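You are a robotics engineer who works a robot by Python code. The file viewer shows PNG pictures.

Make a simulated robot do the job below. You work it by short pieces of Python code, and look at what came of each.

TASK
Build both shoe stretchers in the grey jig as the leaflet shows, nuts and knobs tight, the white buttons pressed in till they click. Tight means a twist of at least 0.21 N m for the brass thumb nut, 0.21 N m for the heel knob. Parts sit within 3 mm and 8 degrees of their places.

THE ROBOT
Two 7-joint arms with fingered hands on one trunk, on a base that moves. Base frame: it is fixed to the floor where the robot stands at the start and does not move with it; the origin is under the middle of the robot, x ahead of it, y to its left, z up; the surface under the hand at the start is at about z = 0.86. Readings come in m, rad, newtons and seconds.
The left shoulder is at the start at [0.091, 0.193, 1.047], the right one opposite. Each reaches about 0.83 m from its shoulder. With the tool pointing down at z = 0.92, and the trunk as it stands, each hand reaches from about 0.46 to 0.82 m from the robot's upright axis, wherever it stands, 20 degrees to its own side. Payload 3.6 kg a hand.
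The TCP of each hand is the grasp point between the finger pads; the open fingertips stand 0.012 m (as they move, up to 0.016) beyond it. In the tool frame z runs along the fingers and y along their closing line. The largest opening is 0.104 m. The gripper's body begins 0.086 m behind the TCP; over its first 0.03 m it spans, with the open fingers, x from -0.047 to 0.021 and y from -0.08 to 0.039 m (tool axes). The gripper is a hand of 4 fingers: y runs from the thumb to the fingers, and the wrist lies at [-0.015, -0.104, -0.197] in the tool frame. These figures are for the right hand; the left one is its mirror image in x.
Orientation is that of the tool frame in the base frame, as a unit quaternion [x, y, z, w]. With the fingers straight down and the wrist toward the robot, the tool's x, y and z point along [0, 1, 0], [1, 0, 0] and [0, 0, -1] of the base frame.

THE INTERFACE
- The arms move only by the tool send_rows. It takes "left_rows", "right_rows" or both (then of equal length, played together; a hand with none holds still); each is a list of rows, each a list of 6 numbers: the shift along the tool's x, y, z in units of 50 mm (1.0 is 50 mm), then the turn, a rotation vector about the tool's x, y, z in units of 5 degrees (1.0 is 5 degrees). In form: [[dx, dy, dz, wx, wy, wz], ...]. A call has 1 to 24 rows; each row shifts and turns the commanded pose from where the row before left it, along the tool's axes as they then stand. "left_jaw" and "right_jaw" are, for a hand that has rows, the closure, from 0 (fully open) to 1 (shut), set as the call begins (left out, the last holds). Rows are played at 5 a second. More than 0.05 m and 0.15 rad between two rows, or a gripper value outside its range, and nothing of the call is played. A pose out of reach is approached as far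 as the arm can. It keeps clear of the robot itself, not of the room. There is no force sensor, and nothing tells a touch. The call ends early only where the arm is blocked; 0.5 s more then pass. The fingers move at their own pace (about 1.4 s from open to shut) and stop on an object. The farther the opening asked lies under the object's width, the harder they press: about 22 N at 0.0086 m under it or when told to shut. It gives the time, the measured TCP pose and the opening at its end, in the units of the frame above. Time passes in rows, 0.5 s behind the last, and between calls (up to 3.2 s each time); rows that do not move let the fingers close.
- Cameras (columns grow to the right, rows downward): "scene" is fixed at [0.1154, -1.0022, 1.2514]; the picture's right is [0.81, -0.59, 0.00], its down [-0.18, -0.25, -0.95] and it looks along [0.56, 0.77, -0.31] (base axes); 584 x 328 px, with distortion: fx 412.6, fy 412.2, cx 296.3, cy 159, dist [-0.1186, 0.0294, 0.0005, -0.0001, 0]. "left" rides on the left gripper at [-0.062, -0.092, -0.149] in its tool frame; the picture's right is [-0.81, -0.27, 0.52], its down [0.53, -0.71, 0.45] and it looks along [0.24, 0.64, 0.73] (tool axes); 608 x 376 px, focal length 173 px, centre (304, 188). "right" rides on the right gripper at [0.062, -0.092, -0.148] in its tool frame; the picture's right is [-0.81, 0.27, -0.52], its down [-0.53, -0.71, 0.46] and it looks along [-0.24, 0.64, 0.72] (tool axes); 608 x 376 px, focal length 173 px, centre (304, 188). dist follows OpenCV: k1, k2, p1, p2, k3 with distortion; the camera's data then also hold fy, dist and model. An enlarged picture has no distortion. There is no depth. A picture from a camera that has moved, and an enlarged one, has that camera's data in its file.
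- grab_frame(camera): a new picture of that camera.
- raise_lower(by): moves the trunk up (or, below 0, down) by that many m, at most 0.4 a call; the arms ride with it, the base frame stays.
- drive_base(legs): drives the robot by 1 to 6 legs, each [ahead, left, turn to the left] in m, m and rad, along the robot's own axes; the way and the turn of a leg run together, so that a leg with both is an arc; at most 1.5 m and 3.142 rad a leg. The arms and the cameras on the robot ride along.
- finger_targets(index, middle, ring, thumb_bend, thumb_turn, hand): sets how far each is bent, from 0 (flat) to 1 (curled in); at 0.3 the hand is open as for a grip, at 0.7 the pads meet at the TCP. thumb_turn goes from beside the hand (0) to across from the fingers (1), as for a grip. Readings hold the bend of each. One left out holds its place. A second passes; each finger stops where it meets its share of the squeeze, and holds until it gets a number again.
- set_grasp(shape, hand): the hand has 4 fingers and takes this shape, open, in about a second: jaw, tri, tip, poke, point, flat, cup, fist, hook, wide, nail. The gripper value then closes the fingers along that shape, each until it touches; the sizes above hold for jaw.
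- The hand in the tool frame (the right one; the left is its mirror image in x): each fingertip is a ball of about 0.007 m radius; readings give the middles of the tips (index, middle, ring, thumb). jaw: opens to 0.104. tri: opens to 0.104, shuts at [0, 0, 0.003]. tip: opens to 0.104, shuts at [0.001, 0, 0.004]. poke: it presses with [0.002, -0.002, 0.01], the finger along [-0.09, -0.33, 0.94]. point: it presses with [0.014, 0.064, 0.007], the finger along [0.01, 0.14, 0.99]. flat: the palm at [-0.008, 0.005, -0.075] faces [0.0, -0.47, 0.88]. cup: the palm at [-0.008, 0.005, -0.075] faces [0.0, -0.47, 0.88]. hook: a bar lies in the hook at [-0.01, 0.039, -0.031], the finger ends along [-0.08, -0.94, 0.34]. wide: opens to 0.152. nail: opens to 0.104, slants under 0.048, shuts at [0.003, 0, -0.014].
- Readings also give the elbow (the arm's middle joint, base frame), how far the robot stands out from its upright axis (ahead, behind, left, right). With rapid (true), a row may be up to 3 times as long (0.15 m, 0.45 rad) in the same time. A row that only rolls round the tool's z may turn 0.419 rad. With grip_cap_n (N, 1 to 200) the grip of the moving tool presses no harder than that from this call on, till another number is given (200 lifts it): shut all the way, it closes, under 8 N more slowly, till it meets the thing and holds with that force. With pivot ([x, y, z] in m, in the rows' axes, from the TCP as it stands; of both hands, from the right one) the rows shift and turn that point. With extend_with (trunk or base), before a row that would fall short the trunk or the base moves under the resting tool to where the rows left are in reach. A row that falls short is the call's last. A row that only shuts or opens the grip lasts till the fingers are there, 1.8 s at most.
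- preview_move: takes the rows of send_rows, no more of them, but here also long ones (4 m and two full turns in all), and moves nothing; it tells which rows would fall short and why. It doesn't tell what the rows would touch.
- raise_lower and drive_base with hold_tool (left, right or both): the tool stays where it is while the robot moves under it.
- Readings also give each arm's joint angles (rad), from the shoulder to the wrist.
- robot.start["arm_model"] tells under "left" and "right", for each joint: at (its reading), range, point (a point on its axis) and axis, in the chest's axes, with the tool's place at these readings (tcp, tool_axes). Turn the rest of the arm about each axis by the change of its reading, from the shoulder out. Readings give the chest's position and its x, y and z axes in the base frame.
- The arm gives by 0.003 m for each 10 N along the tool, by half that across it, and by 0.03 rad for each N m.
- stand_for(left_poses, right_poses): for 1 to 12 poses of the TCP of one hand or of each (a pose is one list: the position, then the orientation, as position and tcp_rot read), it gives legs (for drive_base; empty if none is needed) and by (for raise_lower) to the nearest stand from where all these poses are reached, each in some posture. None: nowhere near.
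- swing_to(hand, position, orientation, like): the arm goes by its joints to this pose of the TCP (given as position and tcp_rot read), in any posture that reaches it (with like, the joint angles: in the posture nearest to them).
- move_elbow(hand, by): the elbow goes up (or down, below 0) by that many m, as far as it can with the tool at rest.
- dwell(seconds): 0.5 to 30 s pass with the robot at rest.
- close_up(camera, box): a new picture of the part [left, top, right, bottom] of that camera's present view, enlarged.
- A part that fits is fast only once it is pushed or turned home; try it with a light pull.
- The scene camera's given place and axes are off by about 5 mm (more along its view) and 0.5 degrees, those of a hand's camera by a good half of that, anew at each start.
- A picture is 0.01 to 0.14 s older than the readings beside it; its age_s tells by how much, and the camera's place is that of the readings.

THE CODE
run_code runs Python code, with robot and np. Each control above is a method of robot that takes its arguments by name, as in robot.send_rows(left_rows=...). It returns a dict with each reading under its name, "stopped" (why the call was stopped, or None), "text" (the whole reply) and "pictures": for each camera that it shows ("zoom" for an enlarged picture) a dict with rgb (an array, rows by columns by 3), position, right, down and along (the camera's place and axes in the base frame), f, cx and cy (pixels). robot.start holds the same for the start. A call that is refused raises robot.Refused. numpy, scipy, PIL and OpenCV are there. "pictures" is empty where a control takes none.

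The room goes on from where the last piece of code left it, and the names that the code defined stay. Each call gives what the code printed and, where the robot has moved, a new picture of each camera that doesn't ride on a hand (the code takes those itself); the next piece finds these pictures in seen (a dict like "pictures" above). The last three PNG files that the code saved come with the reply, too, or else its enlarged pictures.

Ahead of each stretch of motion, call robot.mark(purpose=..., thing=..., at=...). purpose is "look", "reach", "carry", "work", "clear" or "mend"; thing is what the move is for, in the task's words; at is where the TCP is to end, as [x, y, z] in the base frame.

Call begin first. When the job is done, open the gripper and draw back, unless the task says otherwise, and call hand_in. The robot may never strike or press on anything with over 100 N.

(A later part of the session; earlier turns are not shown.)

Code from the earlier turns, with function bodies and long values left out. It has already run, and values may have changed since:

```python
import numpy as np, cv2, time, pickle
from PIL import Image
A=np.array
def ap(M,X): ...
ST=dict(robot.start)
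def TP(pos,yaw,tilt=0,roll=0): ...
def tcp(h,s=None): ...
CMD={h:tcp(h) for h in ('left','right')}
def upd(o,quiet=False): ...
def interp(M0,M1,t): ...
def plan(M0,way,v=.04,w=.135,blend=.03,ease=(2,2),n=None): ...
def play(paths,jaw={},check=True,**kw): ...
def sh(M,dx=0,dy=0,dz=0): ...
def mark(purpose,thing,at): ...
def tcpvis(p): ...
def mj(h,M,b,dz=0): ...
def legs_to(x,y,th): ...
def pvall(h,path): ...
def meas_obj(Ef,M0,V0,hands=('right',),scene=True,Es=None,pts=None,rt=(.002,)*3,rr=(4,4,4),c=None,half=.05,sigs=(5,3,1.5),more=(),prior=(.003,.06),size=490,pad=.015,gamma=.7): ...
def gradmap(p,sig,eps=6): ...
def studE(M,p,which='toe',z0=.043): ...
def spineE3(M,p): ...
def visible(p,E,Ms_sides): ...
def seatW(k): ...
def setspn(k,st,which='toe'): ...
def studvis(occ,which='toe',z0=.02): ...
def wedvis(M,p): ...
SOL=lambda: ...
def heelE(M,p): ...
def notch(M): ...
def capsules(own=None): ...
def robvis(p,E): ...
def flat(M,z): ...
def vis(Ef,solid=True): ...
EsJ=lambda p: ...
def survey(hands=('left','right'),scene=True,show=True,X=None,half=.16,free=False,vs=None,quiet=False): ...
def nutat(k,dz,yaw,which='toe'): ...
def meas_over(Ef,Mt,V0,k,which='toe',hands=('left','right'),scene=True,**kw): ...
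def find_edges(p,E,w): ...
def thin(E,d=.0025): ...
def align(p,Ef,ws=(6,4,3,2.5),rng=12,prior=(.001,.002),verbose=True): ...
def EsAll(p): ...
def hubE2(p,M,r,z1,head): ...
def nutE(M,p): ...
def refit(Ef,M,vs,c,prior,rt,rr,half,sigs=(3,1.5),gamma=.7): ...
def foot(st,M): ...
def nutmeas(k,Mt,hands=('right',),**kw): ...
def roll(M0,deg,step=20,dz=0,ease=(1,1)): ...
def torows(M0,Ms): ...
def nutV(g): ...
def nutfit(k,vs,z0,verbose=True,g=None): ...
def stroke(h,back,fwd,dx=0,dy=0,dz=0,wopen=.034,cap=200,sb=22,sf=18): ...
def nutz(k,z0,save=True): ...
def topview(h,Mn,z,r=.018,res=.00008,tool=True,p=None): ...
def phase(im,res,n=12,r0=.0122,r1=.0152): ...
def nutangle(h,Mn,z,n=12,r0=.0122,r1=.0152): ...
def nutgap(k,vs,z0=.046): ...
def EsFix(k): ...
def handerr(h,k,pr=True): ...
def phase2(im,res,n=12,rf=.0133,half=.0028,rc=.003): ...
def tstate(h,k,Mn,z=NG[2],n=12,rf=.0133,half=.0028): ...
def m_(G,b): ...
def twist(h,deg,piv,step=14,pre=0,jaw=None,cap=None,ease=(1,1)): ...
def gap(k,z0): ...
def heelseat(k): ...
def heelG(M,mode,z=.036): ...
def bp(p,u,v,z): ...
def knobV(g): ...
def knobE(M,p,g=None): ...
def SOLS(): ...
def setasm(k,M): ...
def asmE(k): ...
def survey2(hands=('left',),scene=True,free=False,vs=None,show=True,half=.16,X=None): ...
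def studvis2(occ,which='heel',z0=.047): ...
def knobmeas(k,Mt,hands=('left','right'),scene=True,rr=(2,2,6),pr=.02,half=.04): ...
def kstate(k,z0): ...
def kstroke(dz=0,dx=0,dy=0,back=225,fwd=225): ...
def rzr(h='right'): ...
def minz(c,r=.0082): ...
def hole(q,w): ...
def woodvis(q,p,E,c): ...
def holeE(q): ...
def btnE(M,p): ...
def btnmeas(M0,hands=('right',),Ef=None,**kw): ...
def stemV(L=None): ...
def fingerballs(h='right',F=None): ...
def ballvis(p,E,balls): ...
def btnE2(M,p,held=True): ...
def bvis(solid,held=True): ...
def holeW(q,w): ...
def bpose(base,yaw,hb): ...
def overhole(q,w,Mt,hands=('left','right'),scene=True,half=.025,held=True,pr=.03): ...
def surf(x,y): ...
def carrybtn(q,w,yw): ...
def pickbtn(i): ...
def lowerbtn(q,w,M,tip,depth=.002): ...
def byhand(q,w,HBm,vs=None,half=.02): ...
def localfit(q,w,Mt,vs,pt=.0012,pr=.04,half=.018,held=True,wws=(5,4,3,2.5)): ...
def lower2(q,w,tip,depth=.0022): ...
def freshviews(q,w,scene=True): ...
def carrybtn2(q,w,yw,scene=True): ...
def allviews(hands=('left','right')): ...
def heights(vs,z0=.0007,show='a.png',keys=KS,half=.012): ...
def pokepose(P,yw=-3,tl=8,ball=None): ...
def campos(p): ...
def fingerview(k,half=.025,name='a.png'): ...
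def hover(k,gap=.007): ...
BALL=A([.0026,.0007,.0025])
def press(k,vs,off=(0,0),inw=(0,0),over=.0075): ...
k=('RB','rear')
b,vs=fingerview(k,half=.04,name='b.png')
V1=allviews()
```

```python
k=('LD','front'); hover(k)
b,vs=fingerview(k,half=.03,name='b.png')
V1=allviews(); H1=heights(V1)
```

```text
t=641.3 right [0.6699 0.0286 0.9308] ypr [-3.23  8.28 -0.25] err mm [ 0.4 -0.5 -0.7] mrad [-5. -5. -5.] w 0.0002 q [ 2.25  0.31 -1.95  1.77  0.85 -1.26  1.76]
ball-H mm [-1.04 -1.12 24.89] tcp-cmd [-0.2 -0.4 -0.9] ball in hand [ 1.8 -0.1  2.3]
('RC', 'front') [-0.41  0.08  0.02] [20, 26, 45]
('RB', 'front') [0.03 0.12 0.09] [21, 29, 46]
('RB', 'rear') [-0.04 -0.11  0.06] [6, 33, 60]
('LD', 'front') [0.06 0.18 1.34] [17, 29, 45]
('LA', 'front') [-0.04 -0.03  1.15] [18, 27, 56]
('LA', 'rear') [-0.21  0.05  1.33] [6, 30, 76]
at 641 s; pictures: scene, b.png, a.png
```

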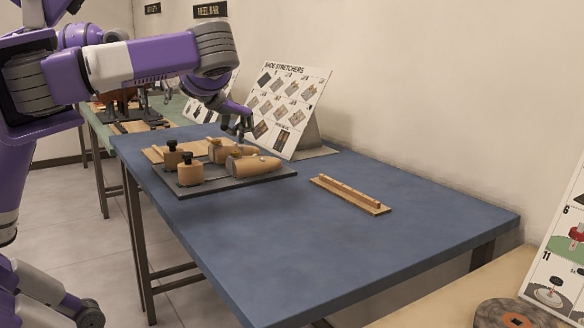

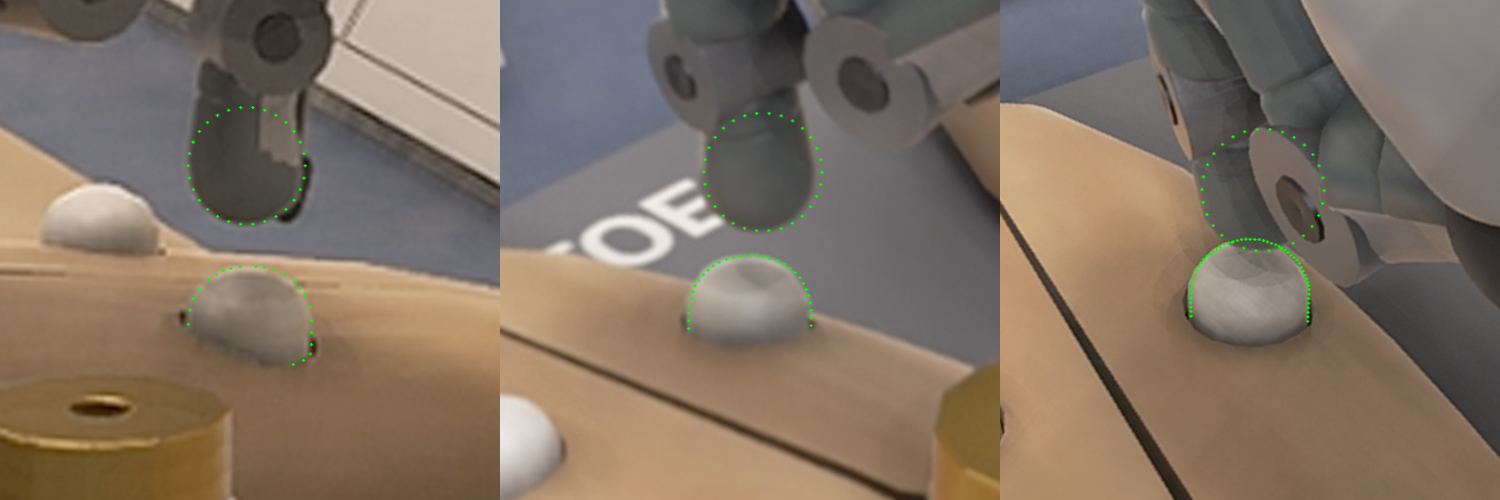

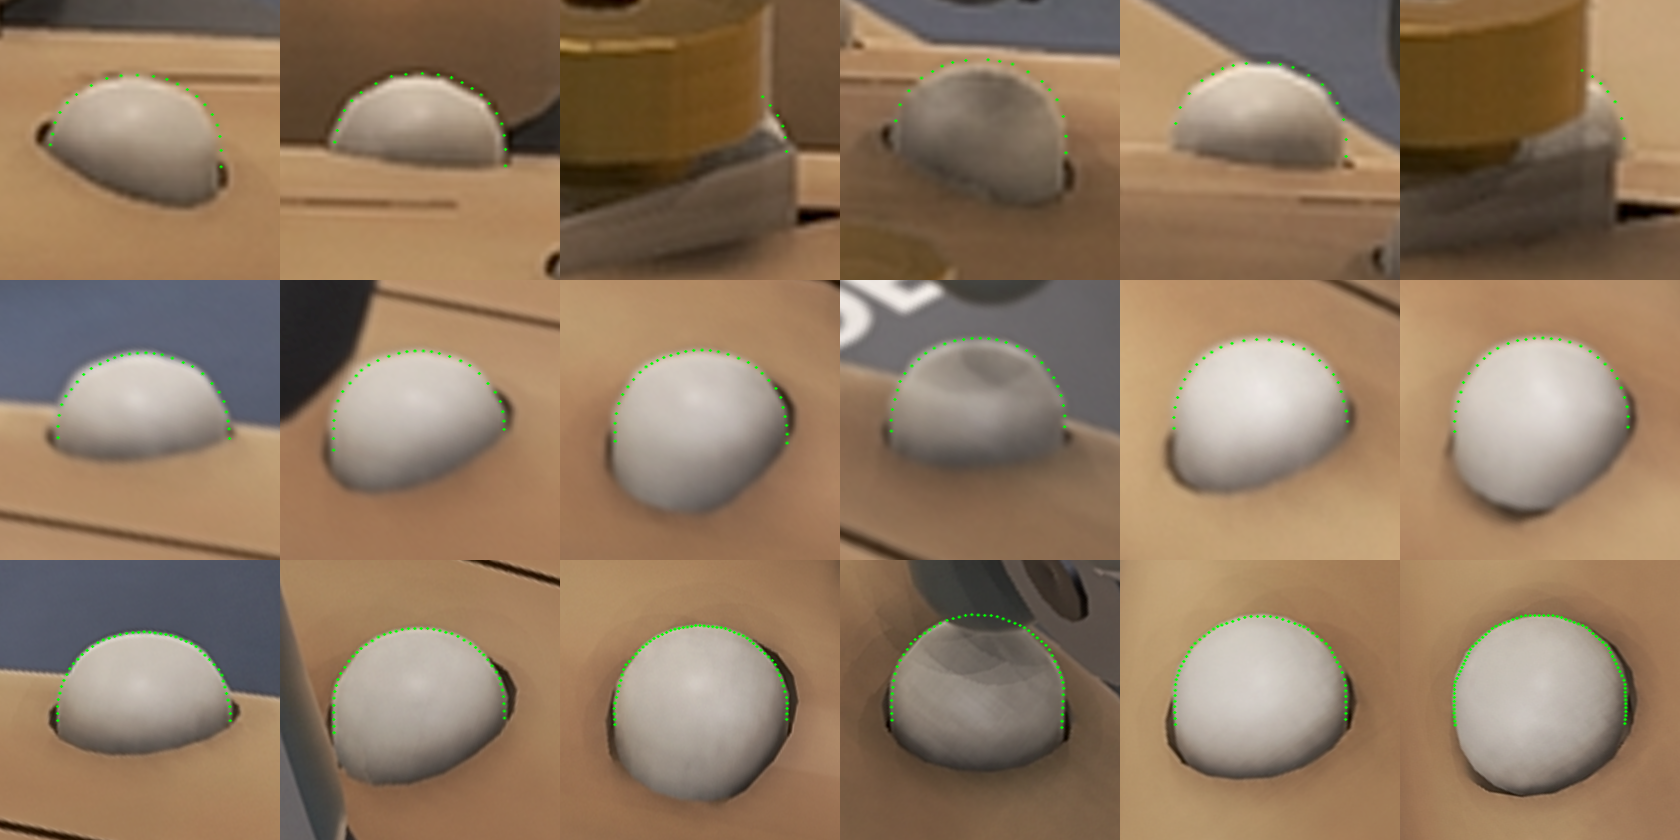

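```python
press(k,vs,inw=(0,.0002),over=.008)
k=('LA','front'); hover(k)
b,vs=fingerview(k,half=.03,name='c.png')
heights(vs,keys=[('LD','front')],show='a.png')
press(k,vs,inw=(0,-.0002),over=.008)
k=('LA','rear'); hover(k)
b,vs=fingerview(k,half=.04,name='b.png')
V1=allviews(); H1=heights(V1)
```

```text
to touch [ 0.2  0.4 -6.1]
t=642.8 right [0.6703 0.029  0.9209] ypr [-3.41  8.76 -0.06] err mm [ 0.7 -0.6  3.5] mrad [ -2. -13.  -7.] w 0.0002 q [ 2.23  0.3  -1.96  1.76  0.81 -1.25  1.77]
give mm [ 0.7 -0.6  3.5]
t=644.2 right [0.6719 0.0704 0.9293] ypr [-3.07  8.2  -0.19] err mm [ 1.  -0.4 -2.1] mrad [-3. -3. -2.] w 0.0002 q [ 2.25  0.18 -1.94  1.66  0.89 -1.27  1.76]
ball-H mm [-0.31  0.5  23.51] tcp-cmd [ 0.4  0.1 -2.1] ball in hand [ 3.  -0.1  2.5]
('LD', 'front') [ 0.11  0.02 -0.08] [18, 30, 0]
to touch [-0.5 -0.1 -4.9]
t=645.4 right [0.6716 0.0715 0.921 ] ypr [-3.16  8.61 -0.09] err mm [1.1 1.  2.5] mrad [ -2. -10.  -3.] w 0.0002 q [ 2.23  0.18 -1.94  1.66  0.86 -1.27  1.78]
give mm [1.1 1.  2.5]
t=647.0 right [0.6243 0.081  0.9373] ypr [-3.24  8.36 -0.17] err mm [ 0.   2.1 -0.1] mrad [-3. -6. -5.] w 0.0002 q [ 2.27  0.18 -1.92  1.83  0.88 -1.39  1.87]
ball-H mm [ 1.07  1.18 24.32] tcp-cmd [ 0.8  0.9 -1.7] ball in hand [2.9 1.  2.2]
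('RC', 'front') [-0.54  0.32 -0.33] [21, 20, 15]
('RB', 'front') [0.09 0.19 0.03] [21, 17, 37]
('RB', 'rear') [-0.02  0.08  0.15] [6, 33, 47]
('LD', 'front') [ 0.39  0.8  -0.48] [18, 20, 0]
('LA', 'front') [ 0.08 -0.11 -0.03] [18, 27, 27]
('LA', 'rear') [-0.45  0.26  1.69] [7, 30, 50]
at 647 s; pictures: scene, c.png, b.png, a.png
```

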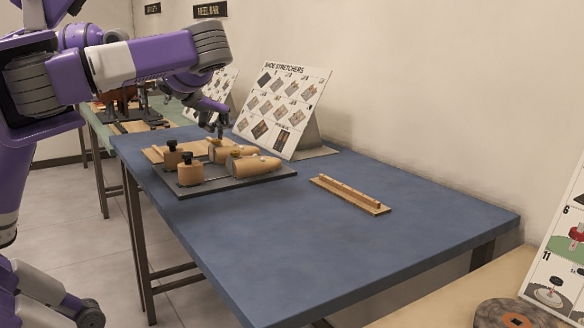

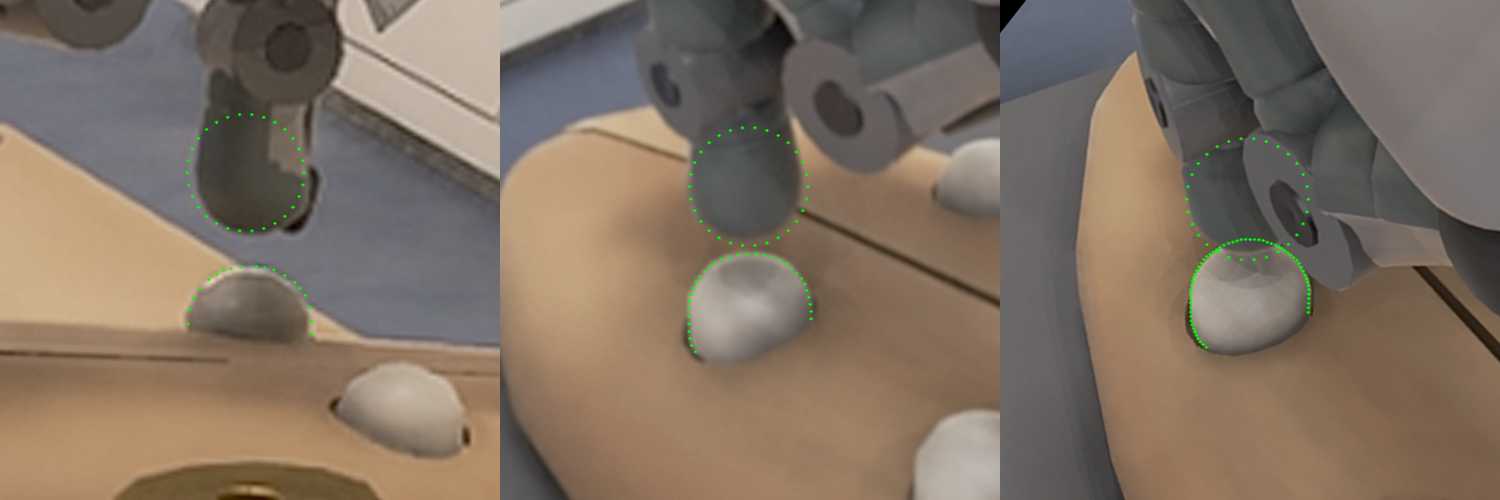

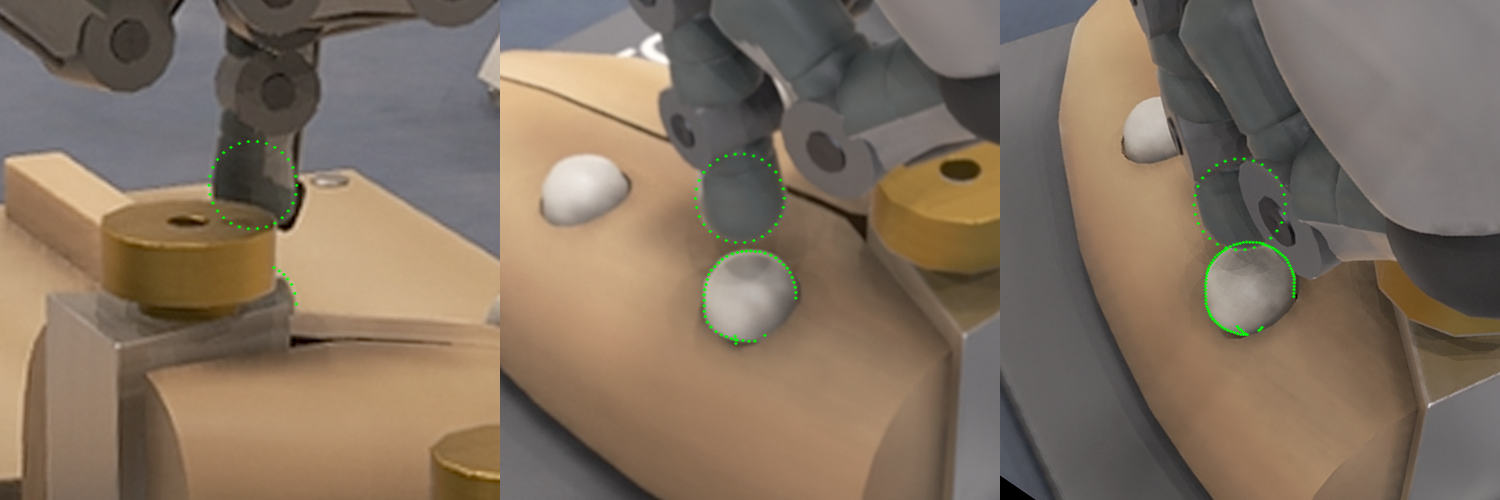

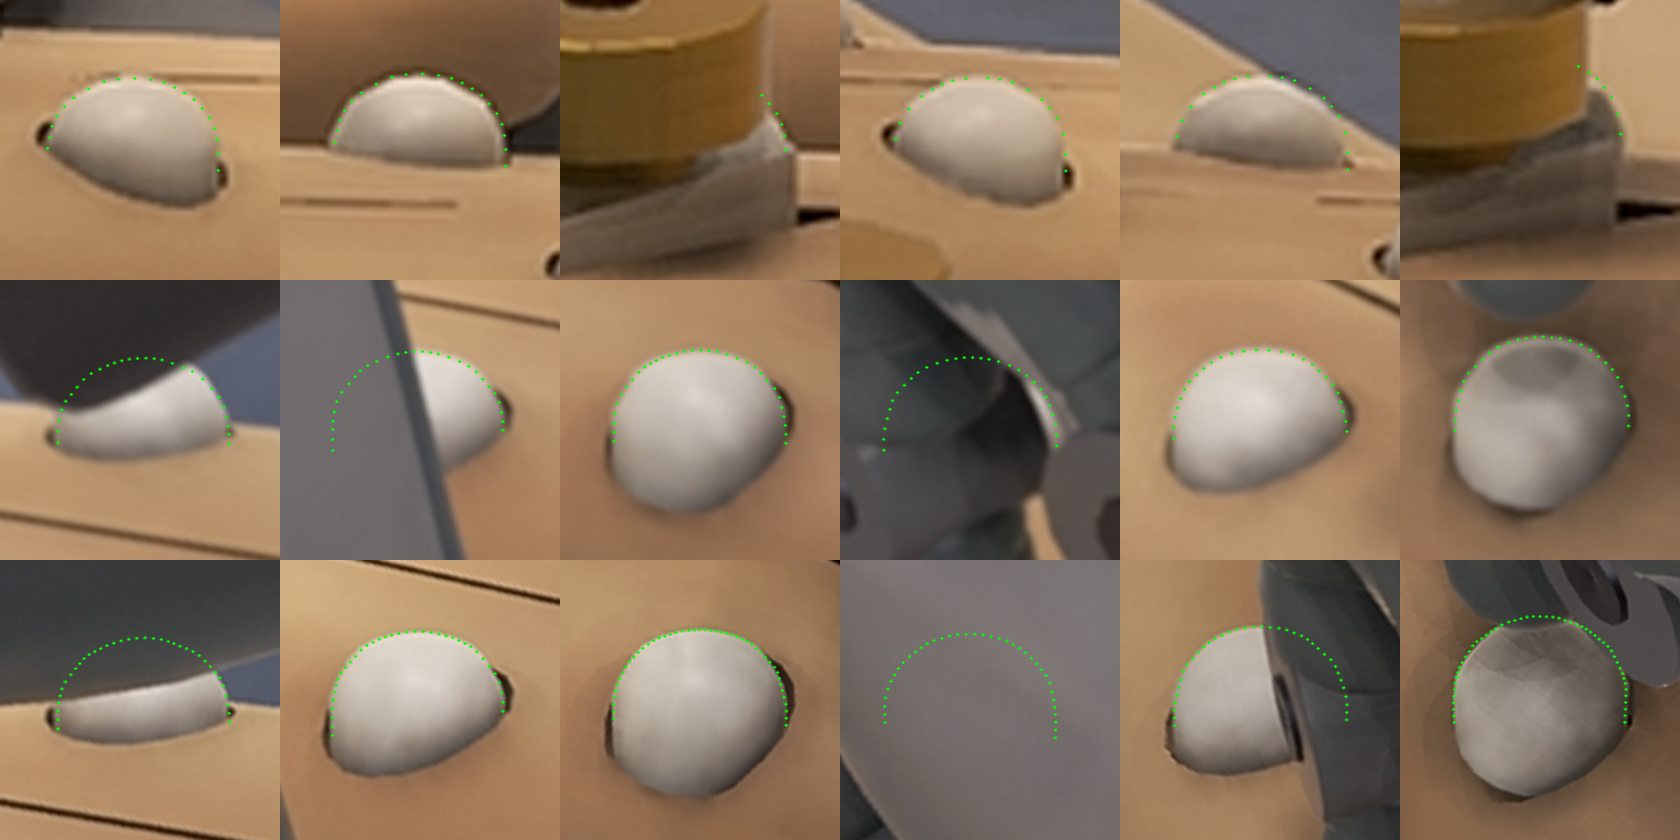

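```python
press(k,vs,off=(0,.0002),inw=(0,-.0005),over=.009)
b,vp=fingerview(k,half=.04,name='b.png')
```

```text
to touch [-0.8 -0.7 -5.3]
t=648.4 right [0.6256 0.0787 0.9272] ypr [-3.1   8.51  0.15] err mm [2.  0.9 4. ] mrad [ 2. -9. -1.] w 0.0002 q [ 2.24  0.18 -1.94  1.82  0.84 -1.38  1.9 ]
give mm [2.  0.9 4. ]
ball-H mm [ 0.76  0.46 15.66] tcp-cmd [1.1 1.3 3.9] ball in hand [2.9 1.  2.2]
at 648 s; pictures: scene, b.png
```

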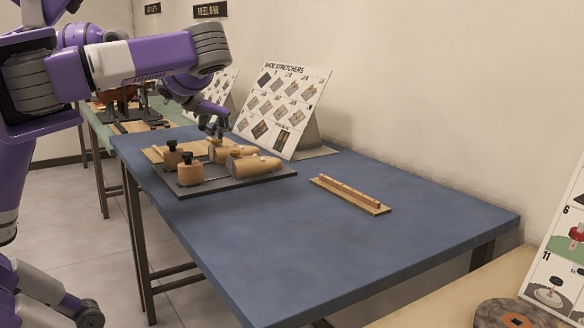

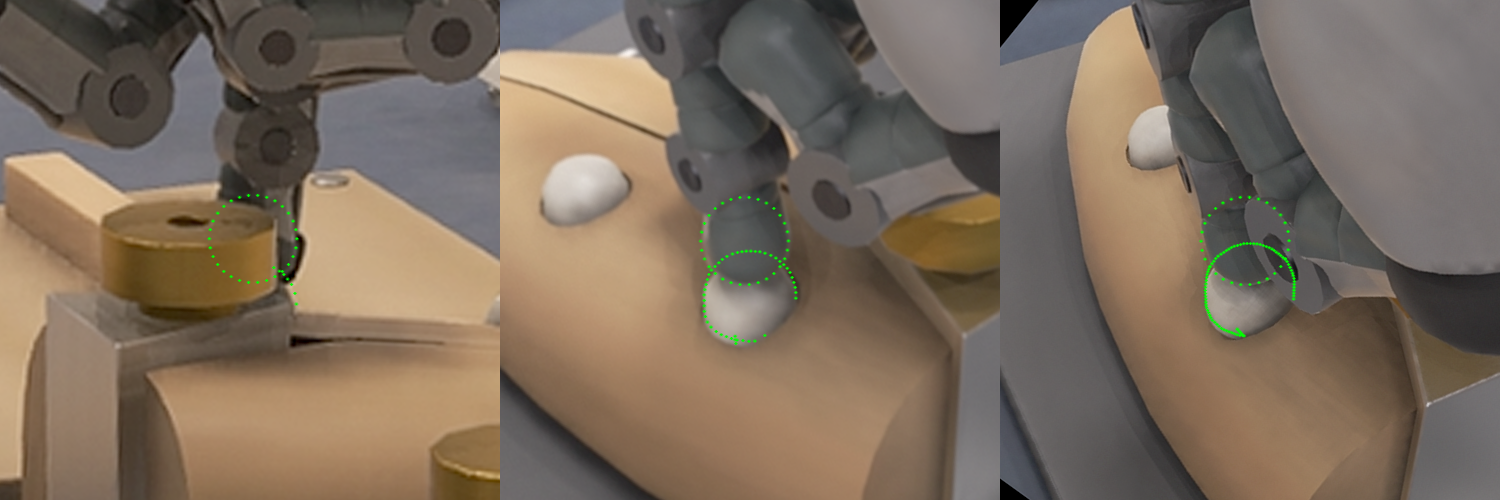

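```python
C=CMD['right']; G=TP([.60,-.17,1.05],0,8)
print(mj('right',G,(.09,.017,0)))
mark('clear','white button',G)
play({'right':plan(C,[sh(C,dz=.085),G],blend=[.05],ease=(2,3),v=.04)})
V2=allviews(); H2=heights(V2)
survey2(hands=('left','right'),free=True)
```

```text
0.28 j4
t=651.0 right [ 0.5995 -0.1713  1.0493] ypr [0.08 8.19 0.08] err mm [-0.5 -1.3 -0.7] mrad [ 1. -3.  2.] w 0.0002 q [ 2.59  1.07 -1.91  2.25  1.09 -1.22  1.29]
('RC', 'front') [-0.51  0.11 -0.02] [21, 29, 30]
('RB', 'front') [-0.04  0.02  0.05] [21, 29, 35]
('RB', 'rear') [-0.13 -0.23  0.  ] [6, 32, 41]
('LD', 'front') [ 0.12  0.25 -0.01] [18, 30, 40]
('LA', 'front') [ 0.06 -0.08  0.03] [18, 27, 42]
('LA', 'rear') [ 0.03 -0.05  0.11] [6, 30, 55]
align left [-0.7  2.7 -0.8 -1.1 -0.1  0.5] inl 812 / 968 med 0.29
align right [-1.3  1.4 -0.4 -4.1  1.7 -1.9] inl 721 / 847 med 0.36
jfit sd [0.03 0.05 0.03 0.59 0.2  0.31] ['scene 472/641 0.48', 'left 750/930 0.34', 'right 656/812 0.38'] [[-0.5, 3.0, -0.5, -1.0, 1.2, 0.9], [-1.1, 1.2, -0.6, -3.1, 1.8, -0.7]]
stretcher L rel mm [ 0.38 -0.19 -0.13] deg xyz [0.02 0.05 0.07]
stretcher R rel mm [ 0.02 -0.89 -0.08] deg xyz [0.02 0.08 0.02]
at 651 s; pictures: scene, a.png, c.png
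```

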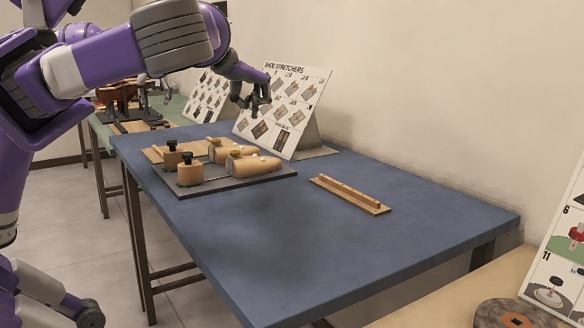

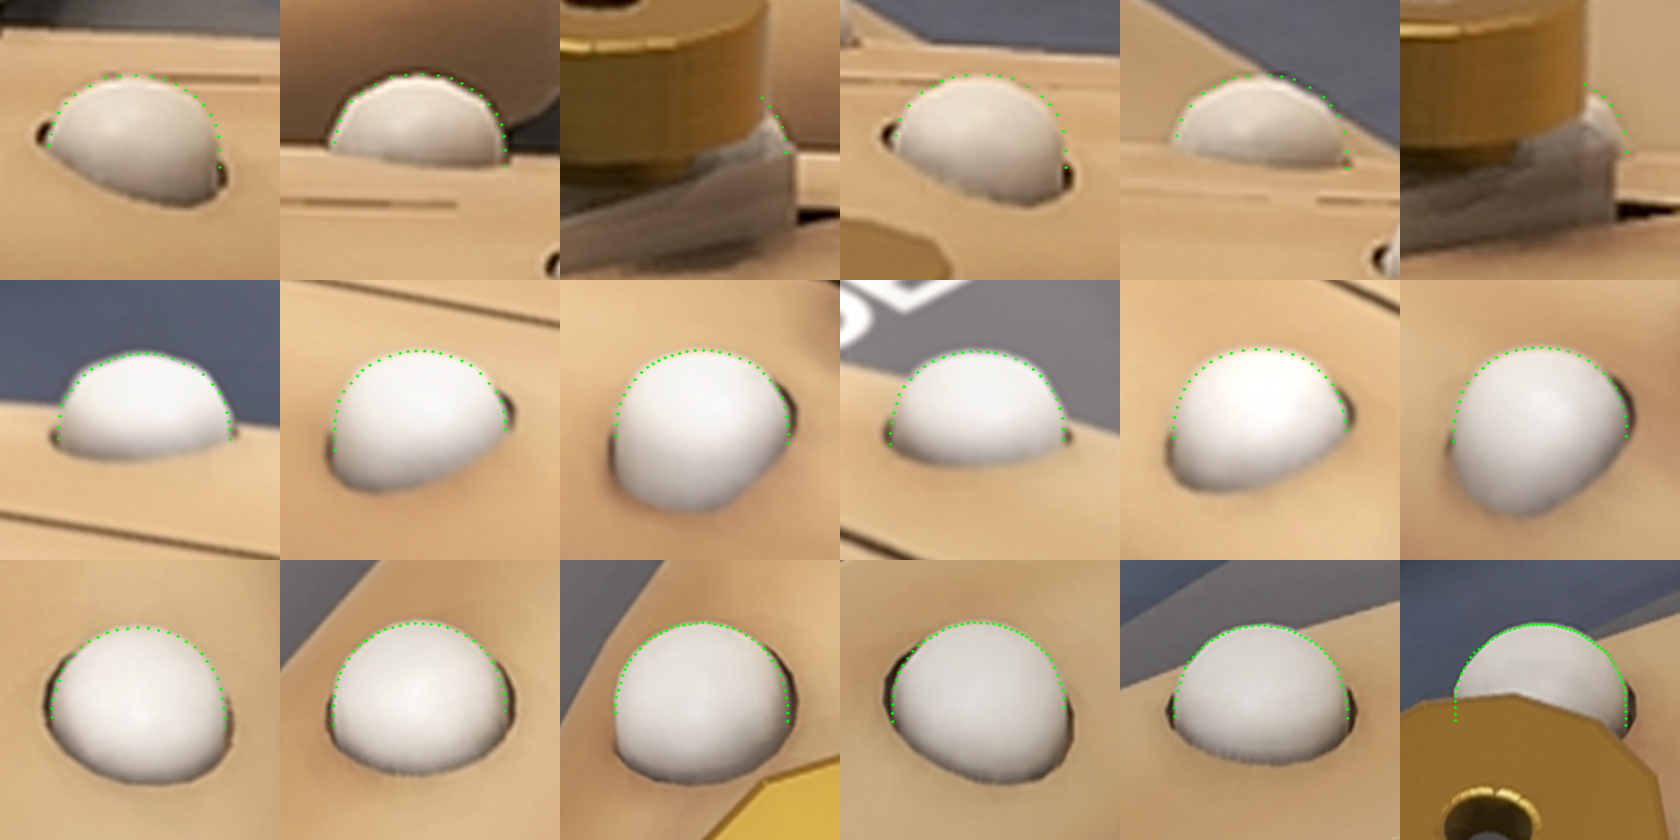

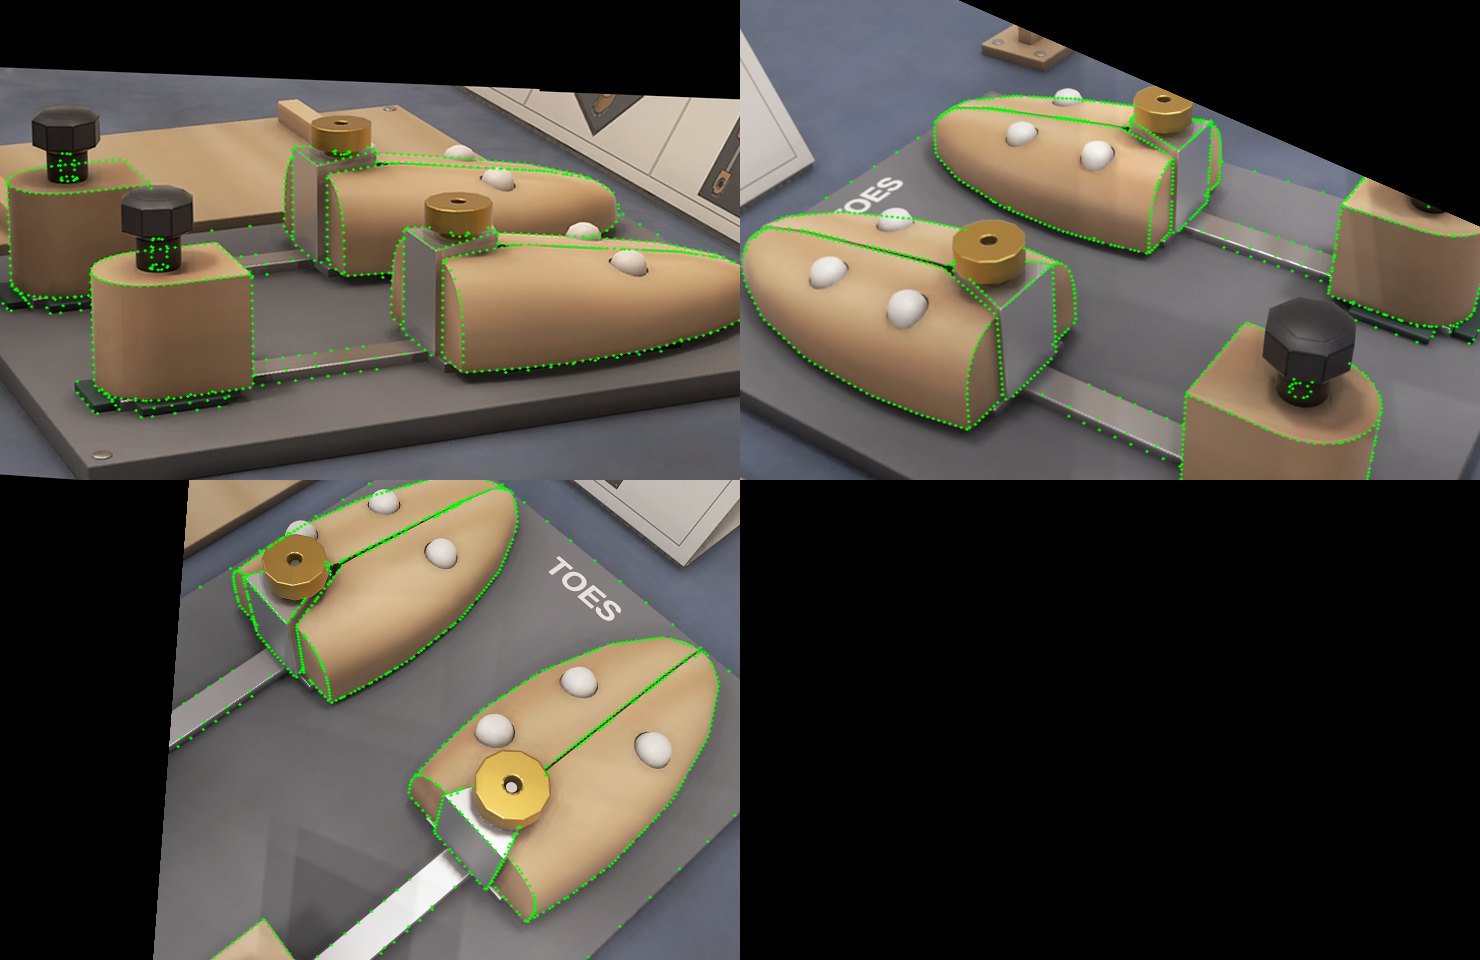

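```python
r=robot.close_up(camera='scene',box=[228,58,338,166]); im=Image.fromarray(r['pictures']['zoom']['rgb']); im.resize((im.size[0]*3,im.size[1]*3),Image.BICUBIC).save('a.png')
r=robot.grab_frame(camera='left'); p=list(r['pictures'].values())[0]; Image.fromarray(p['rgb']).resize((1216,752),Image.BICUBIC).save('b.png')
r=robot.grab_frame(camera='right'); p=list(r['pictures'].values())[0]; Image.fromarray(p['rgb']).resize((1216,752),Image.BICUBIC).save('c.png')
```

```text
at 651 s; pictures: a.png, b.png, c.png
```

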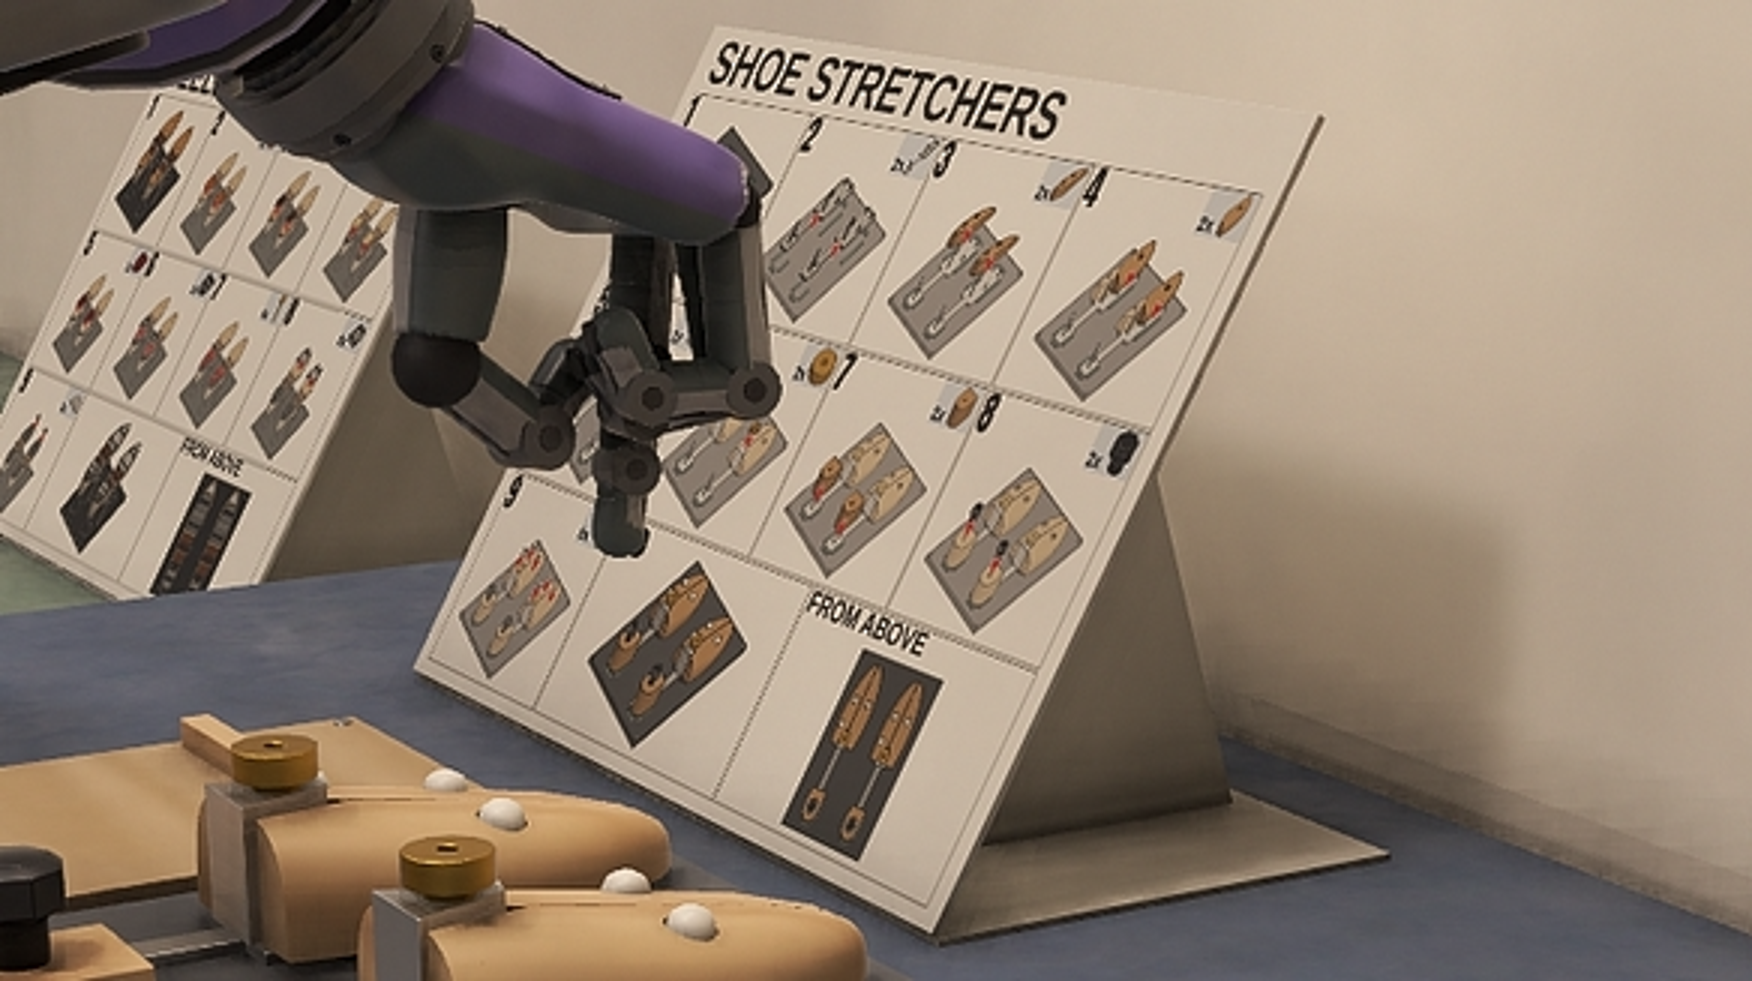

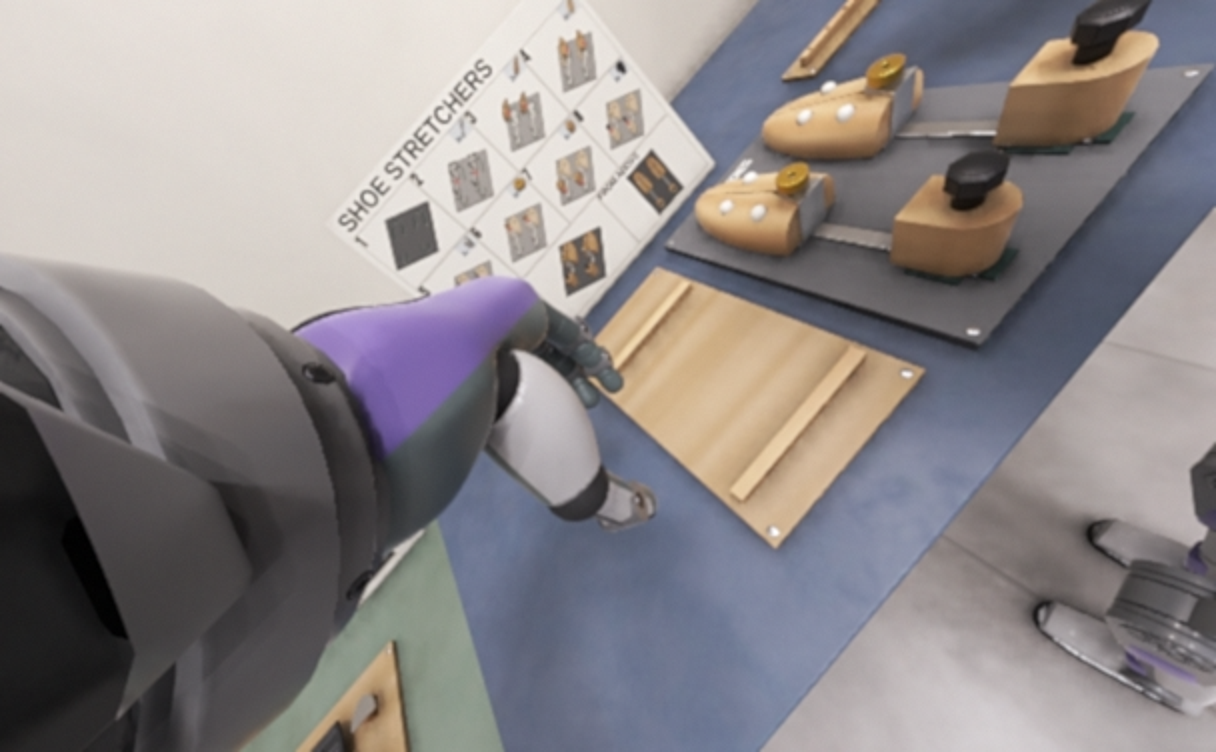

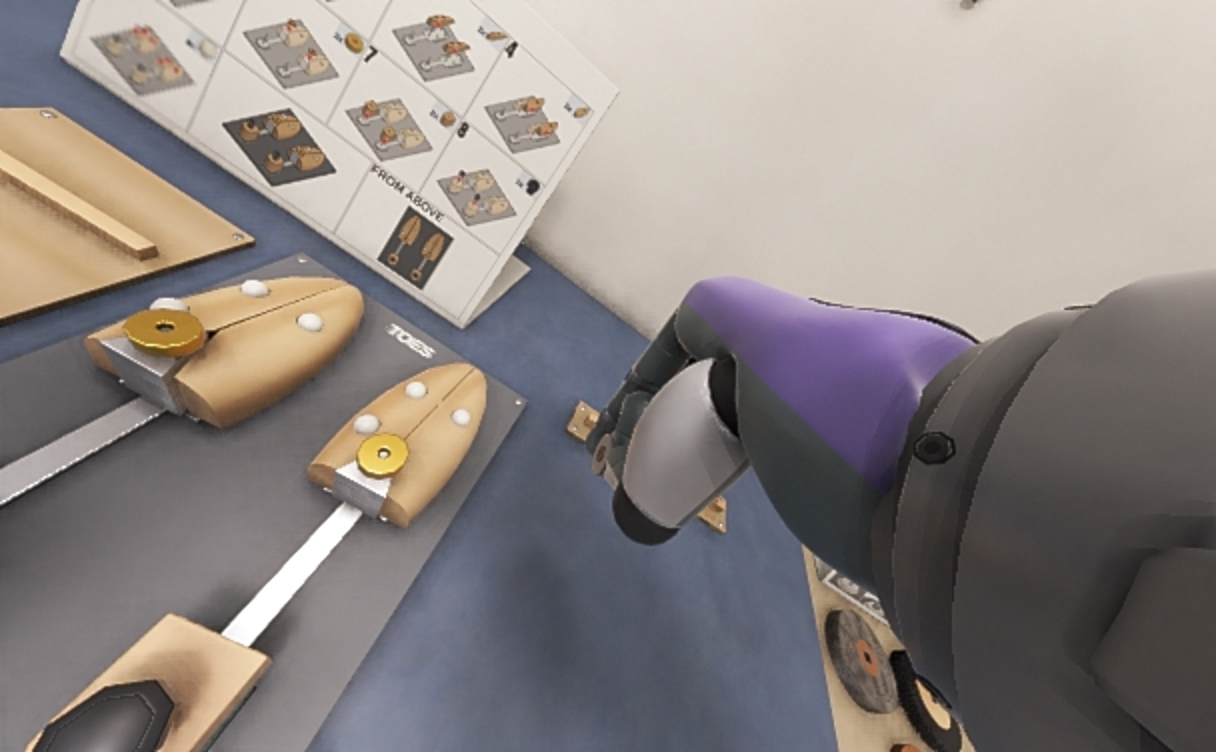

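```python
mark('clear','shoe stretchers',CMD['right'])
upd(robot.set_grasp(shape='jaw',hand='right'))
print(ST['right_width'],ST['left_width'],tcp('right')[:3,3].round(3),tcp('left')[:3,3].round(3))
V3=allviews(); H3=heights(V3)
survey2(hands=('left','right'),free=True)
```

```text
0.0947 0.0567 [ 0.6   -0.171  1.049] [0.519 0.333 1.019]
('RC', 'front') [-0.47  0.1  -0.01] [21, 28, 30]
('RB', 'front') [ 0.08  0.02 -0.01] [22, 29, 36]
('RB', 'rear') [-0.04 -0.17 -0.03] [5, 33, 41]
('LD', 'front') [ 0.13  0.22 -0.  ] [18, 30, 40]
('LA', 'front') [ 0.09 -0.08 -0.  ] [18, 27, 42]
('LA', 'rear') [ 0.03 -0.04  0.09] [6, 30, 56]
align left [-0.4  2.9 -0.6 -1.1  1.5  0.9] inl 813 / 963 med 0.3
align right [-1.5  0.7  1.  -0.2 -0.  -0.4] inl 725 / 839 med 0.34
jfit sd [0.03 0.05 0.03 0.59 0.2  0.3 ] ['scene 465/638 0.49', 'left 745/933 0.34', 'right 665/813 0.39'] [[-0.4, 2.9, -0.6, -1.1, 1.5, 1.0], [-1.4, 0.8, 1.0, -0.4, 0.0, -0.3]]
stretcher L rel mm [ 0.41 -0.12 -0.17] deg xyz [0.01 0.05 0.07]
stretcher R rel mm [ 0.06 -0.8  -0.11] deg xyz [0.02 0.08 0.03]
at 652 s; pictures: scene, a.png, c.png
```

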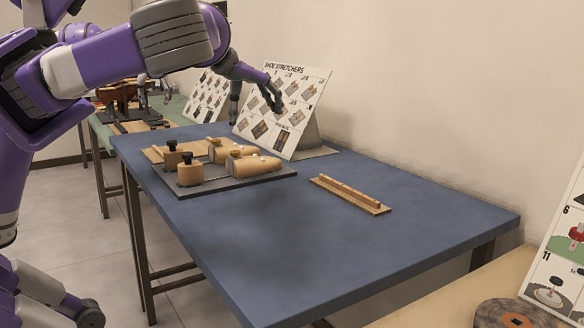

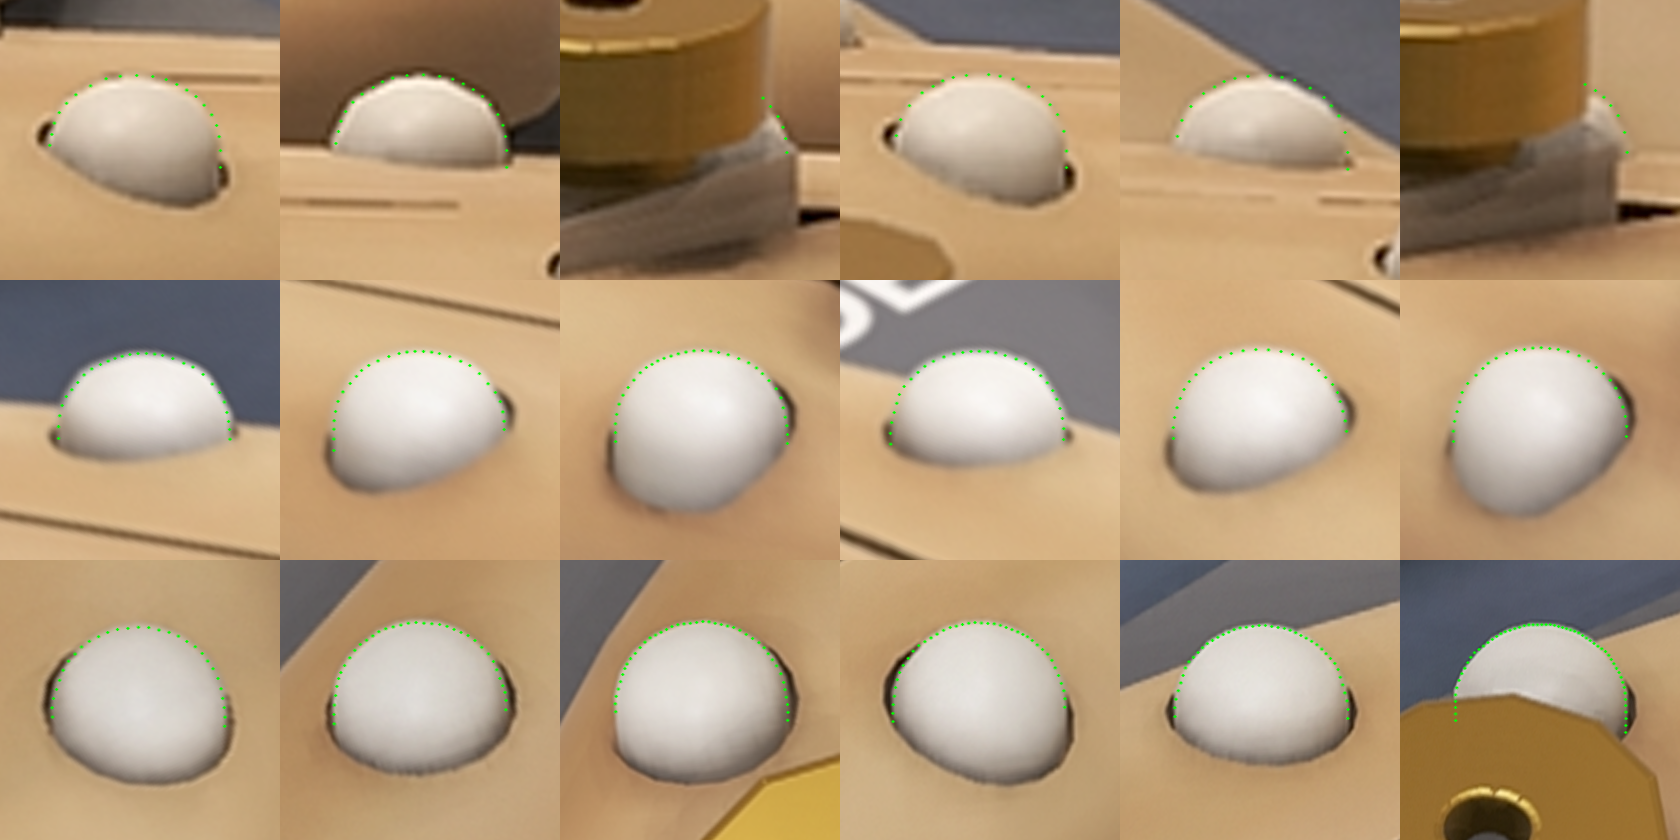

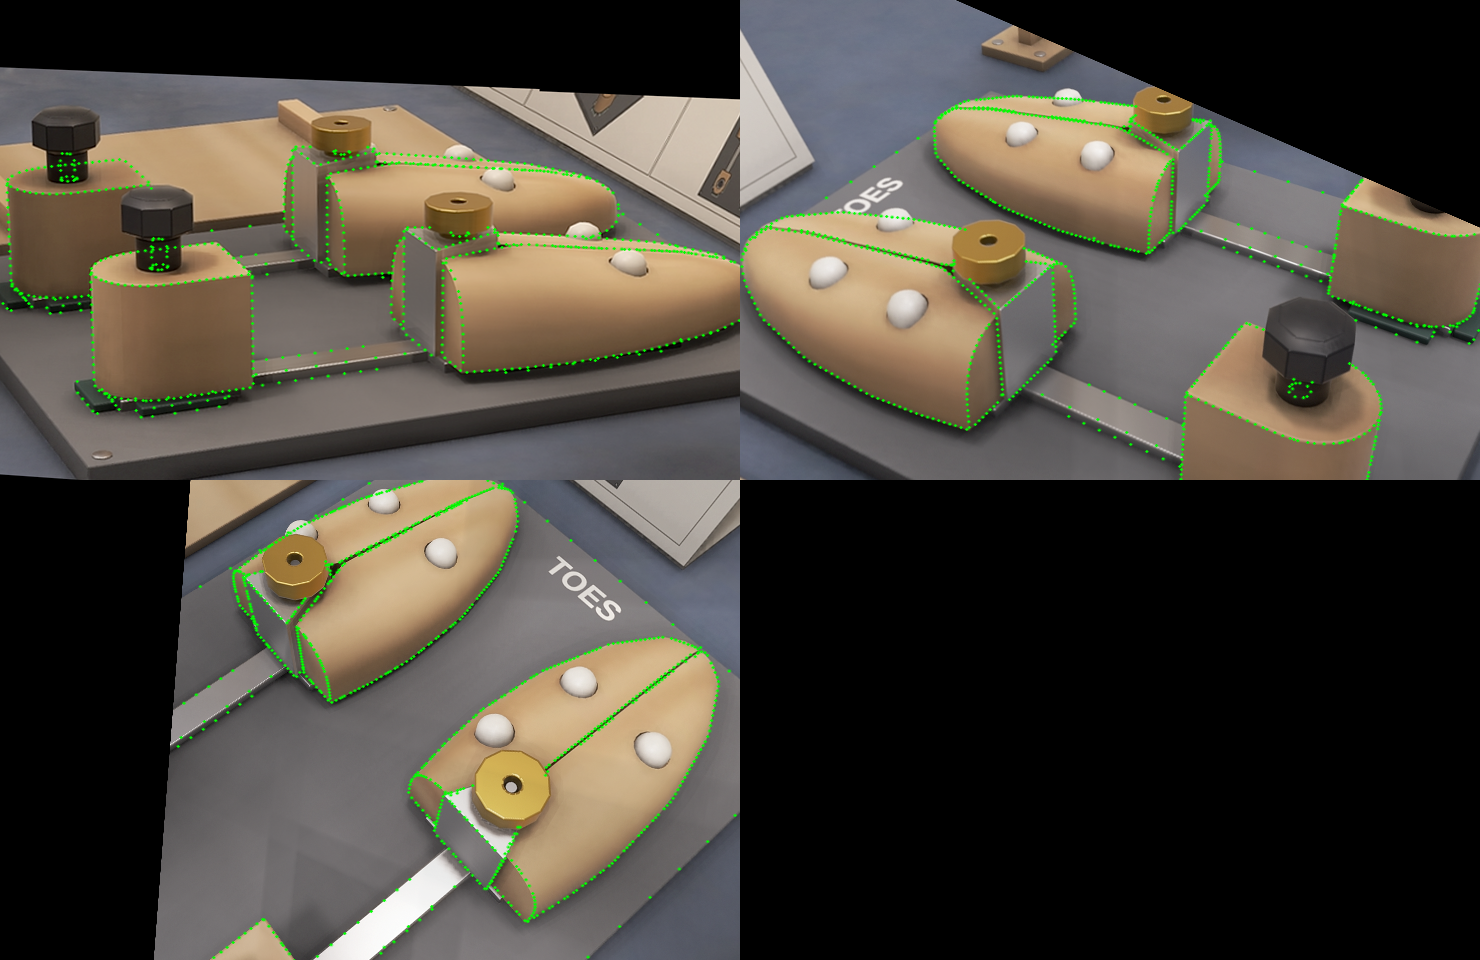

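Request:
hand_in()

```text
Handed in.
```

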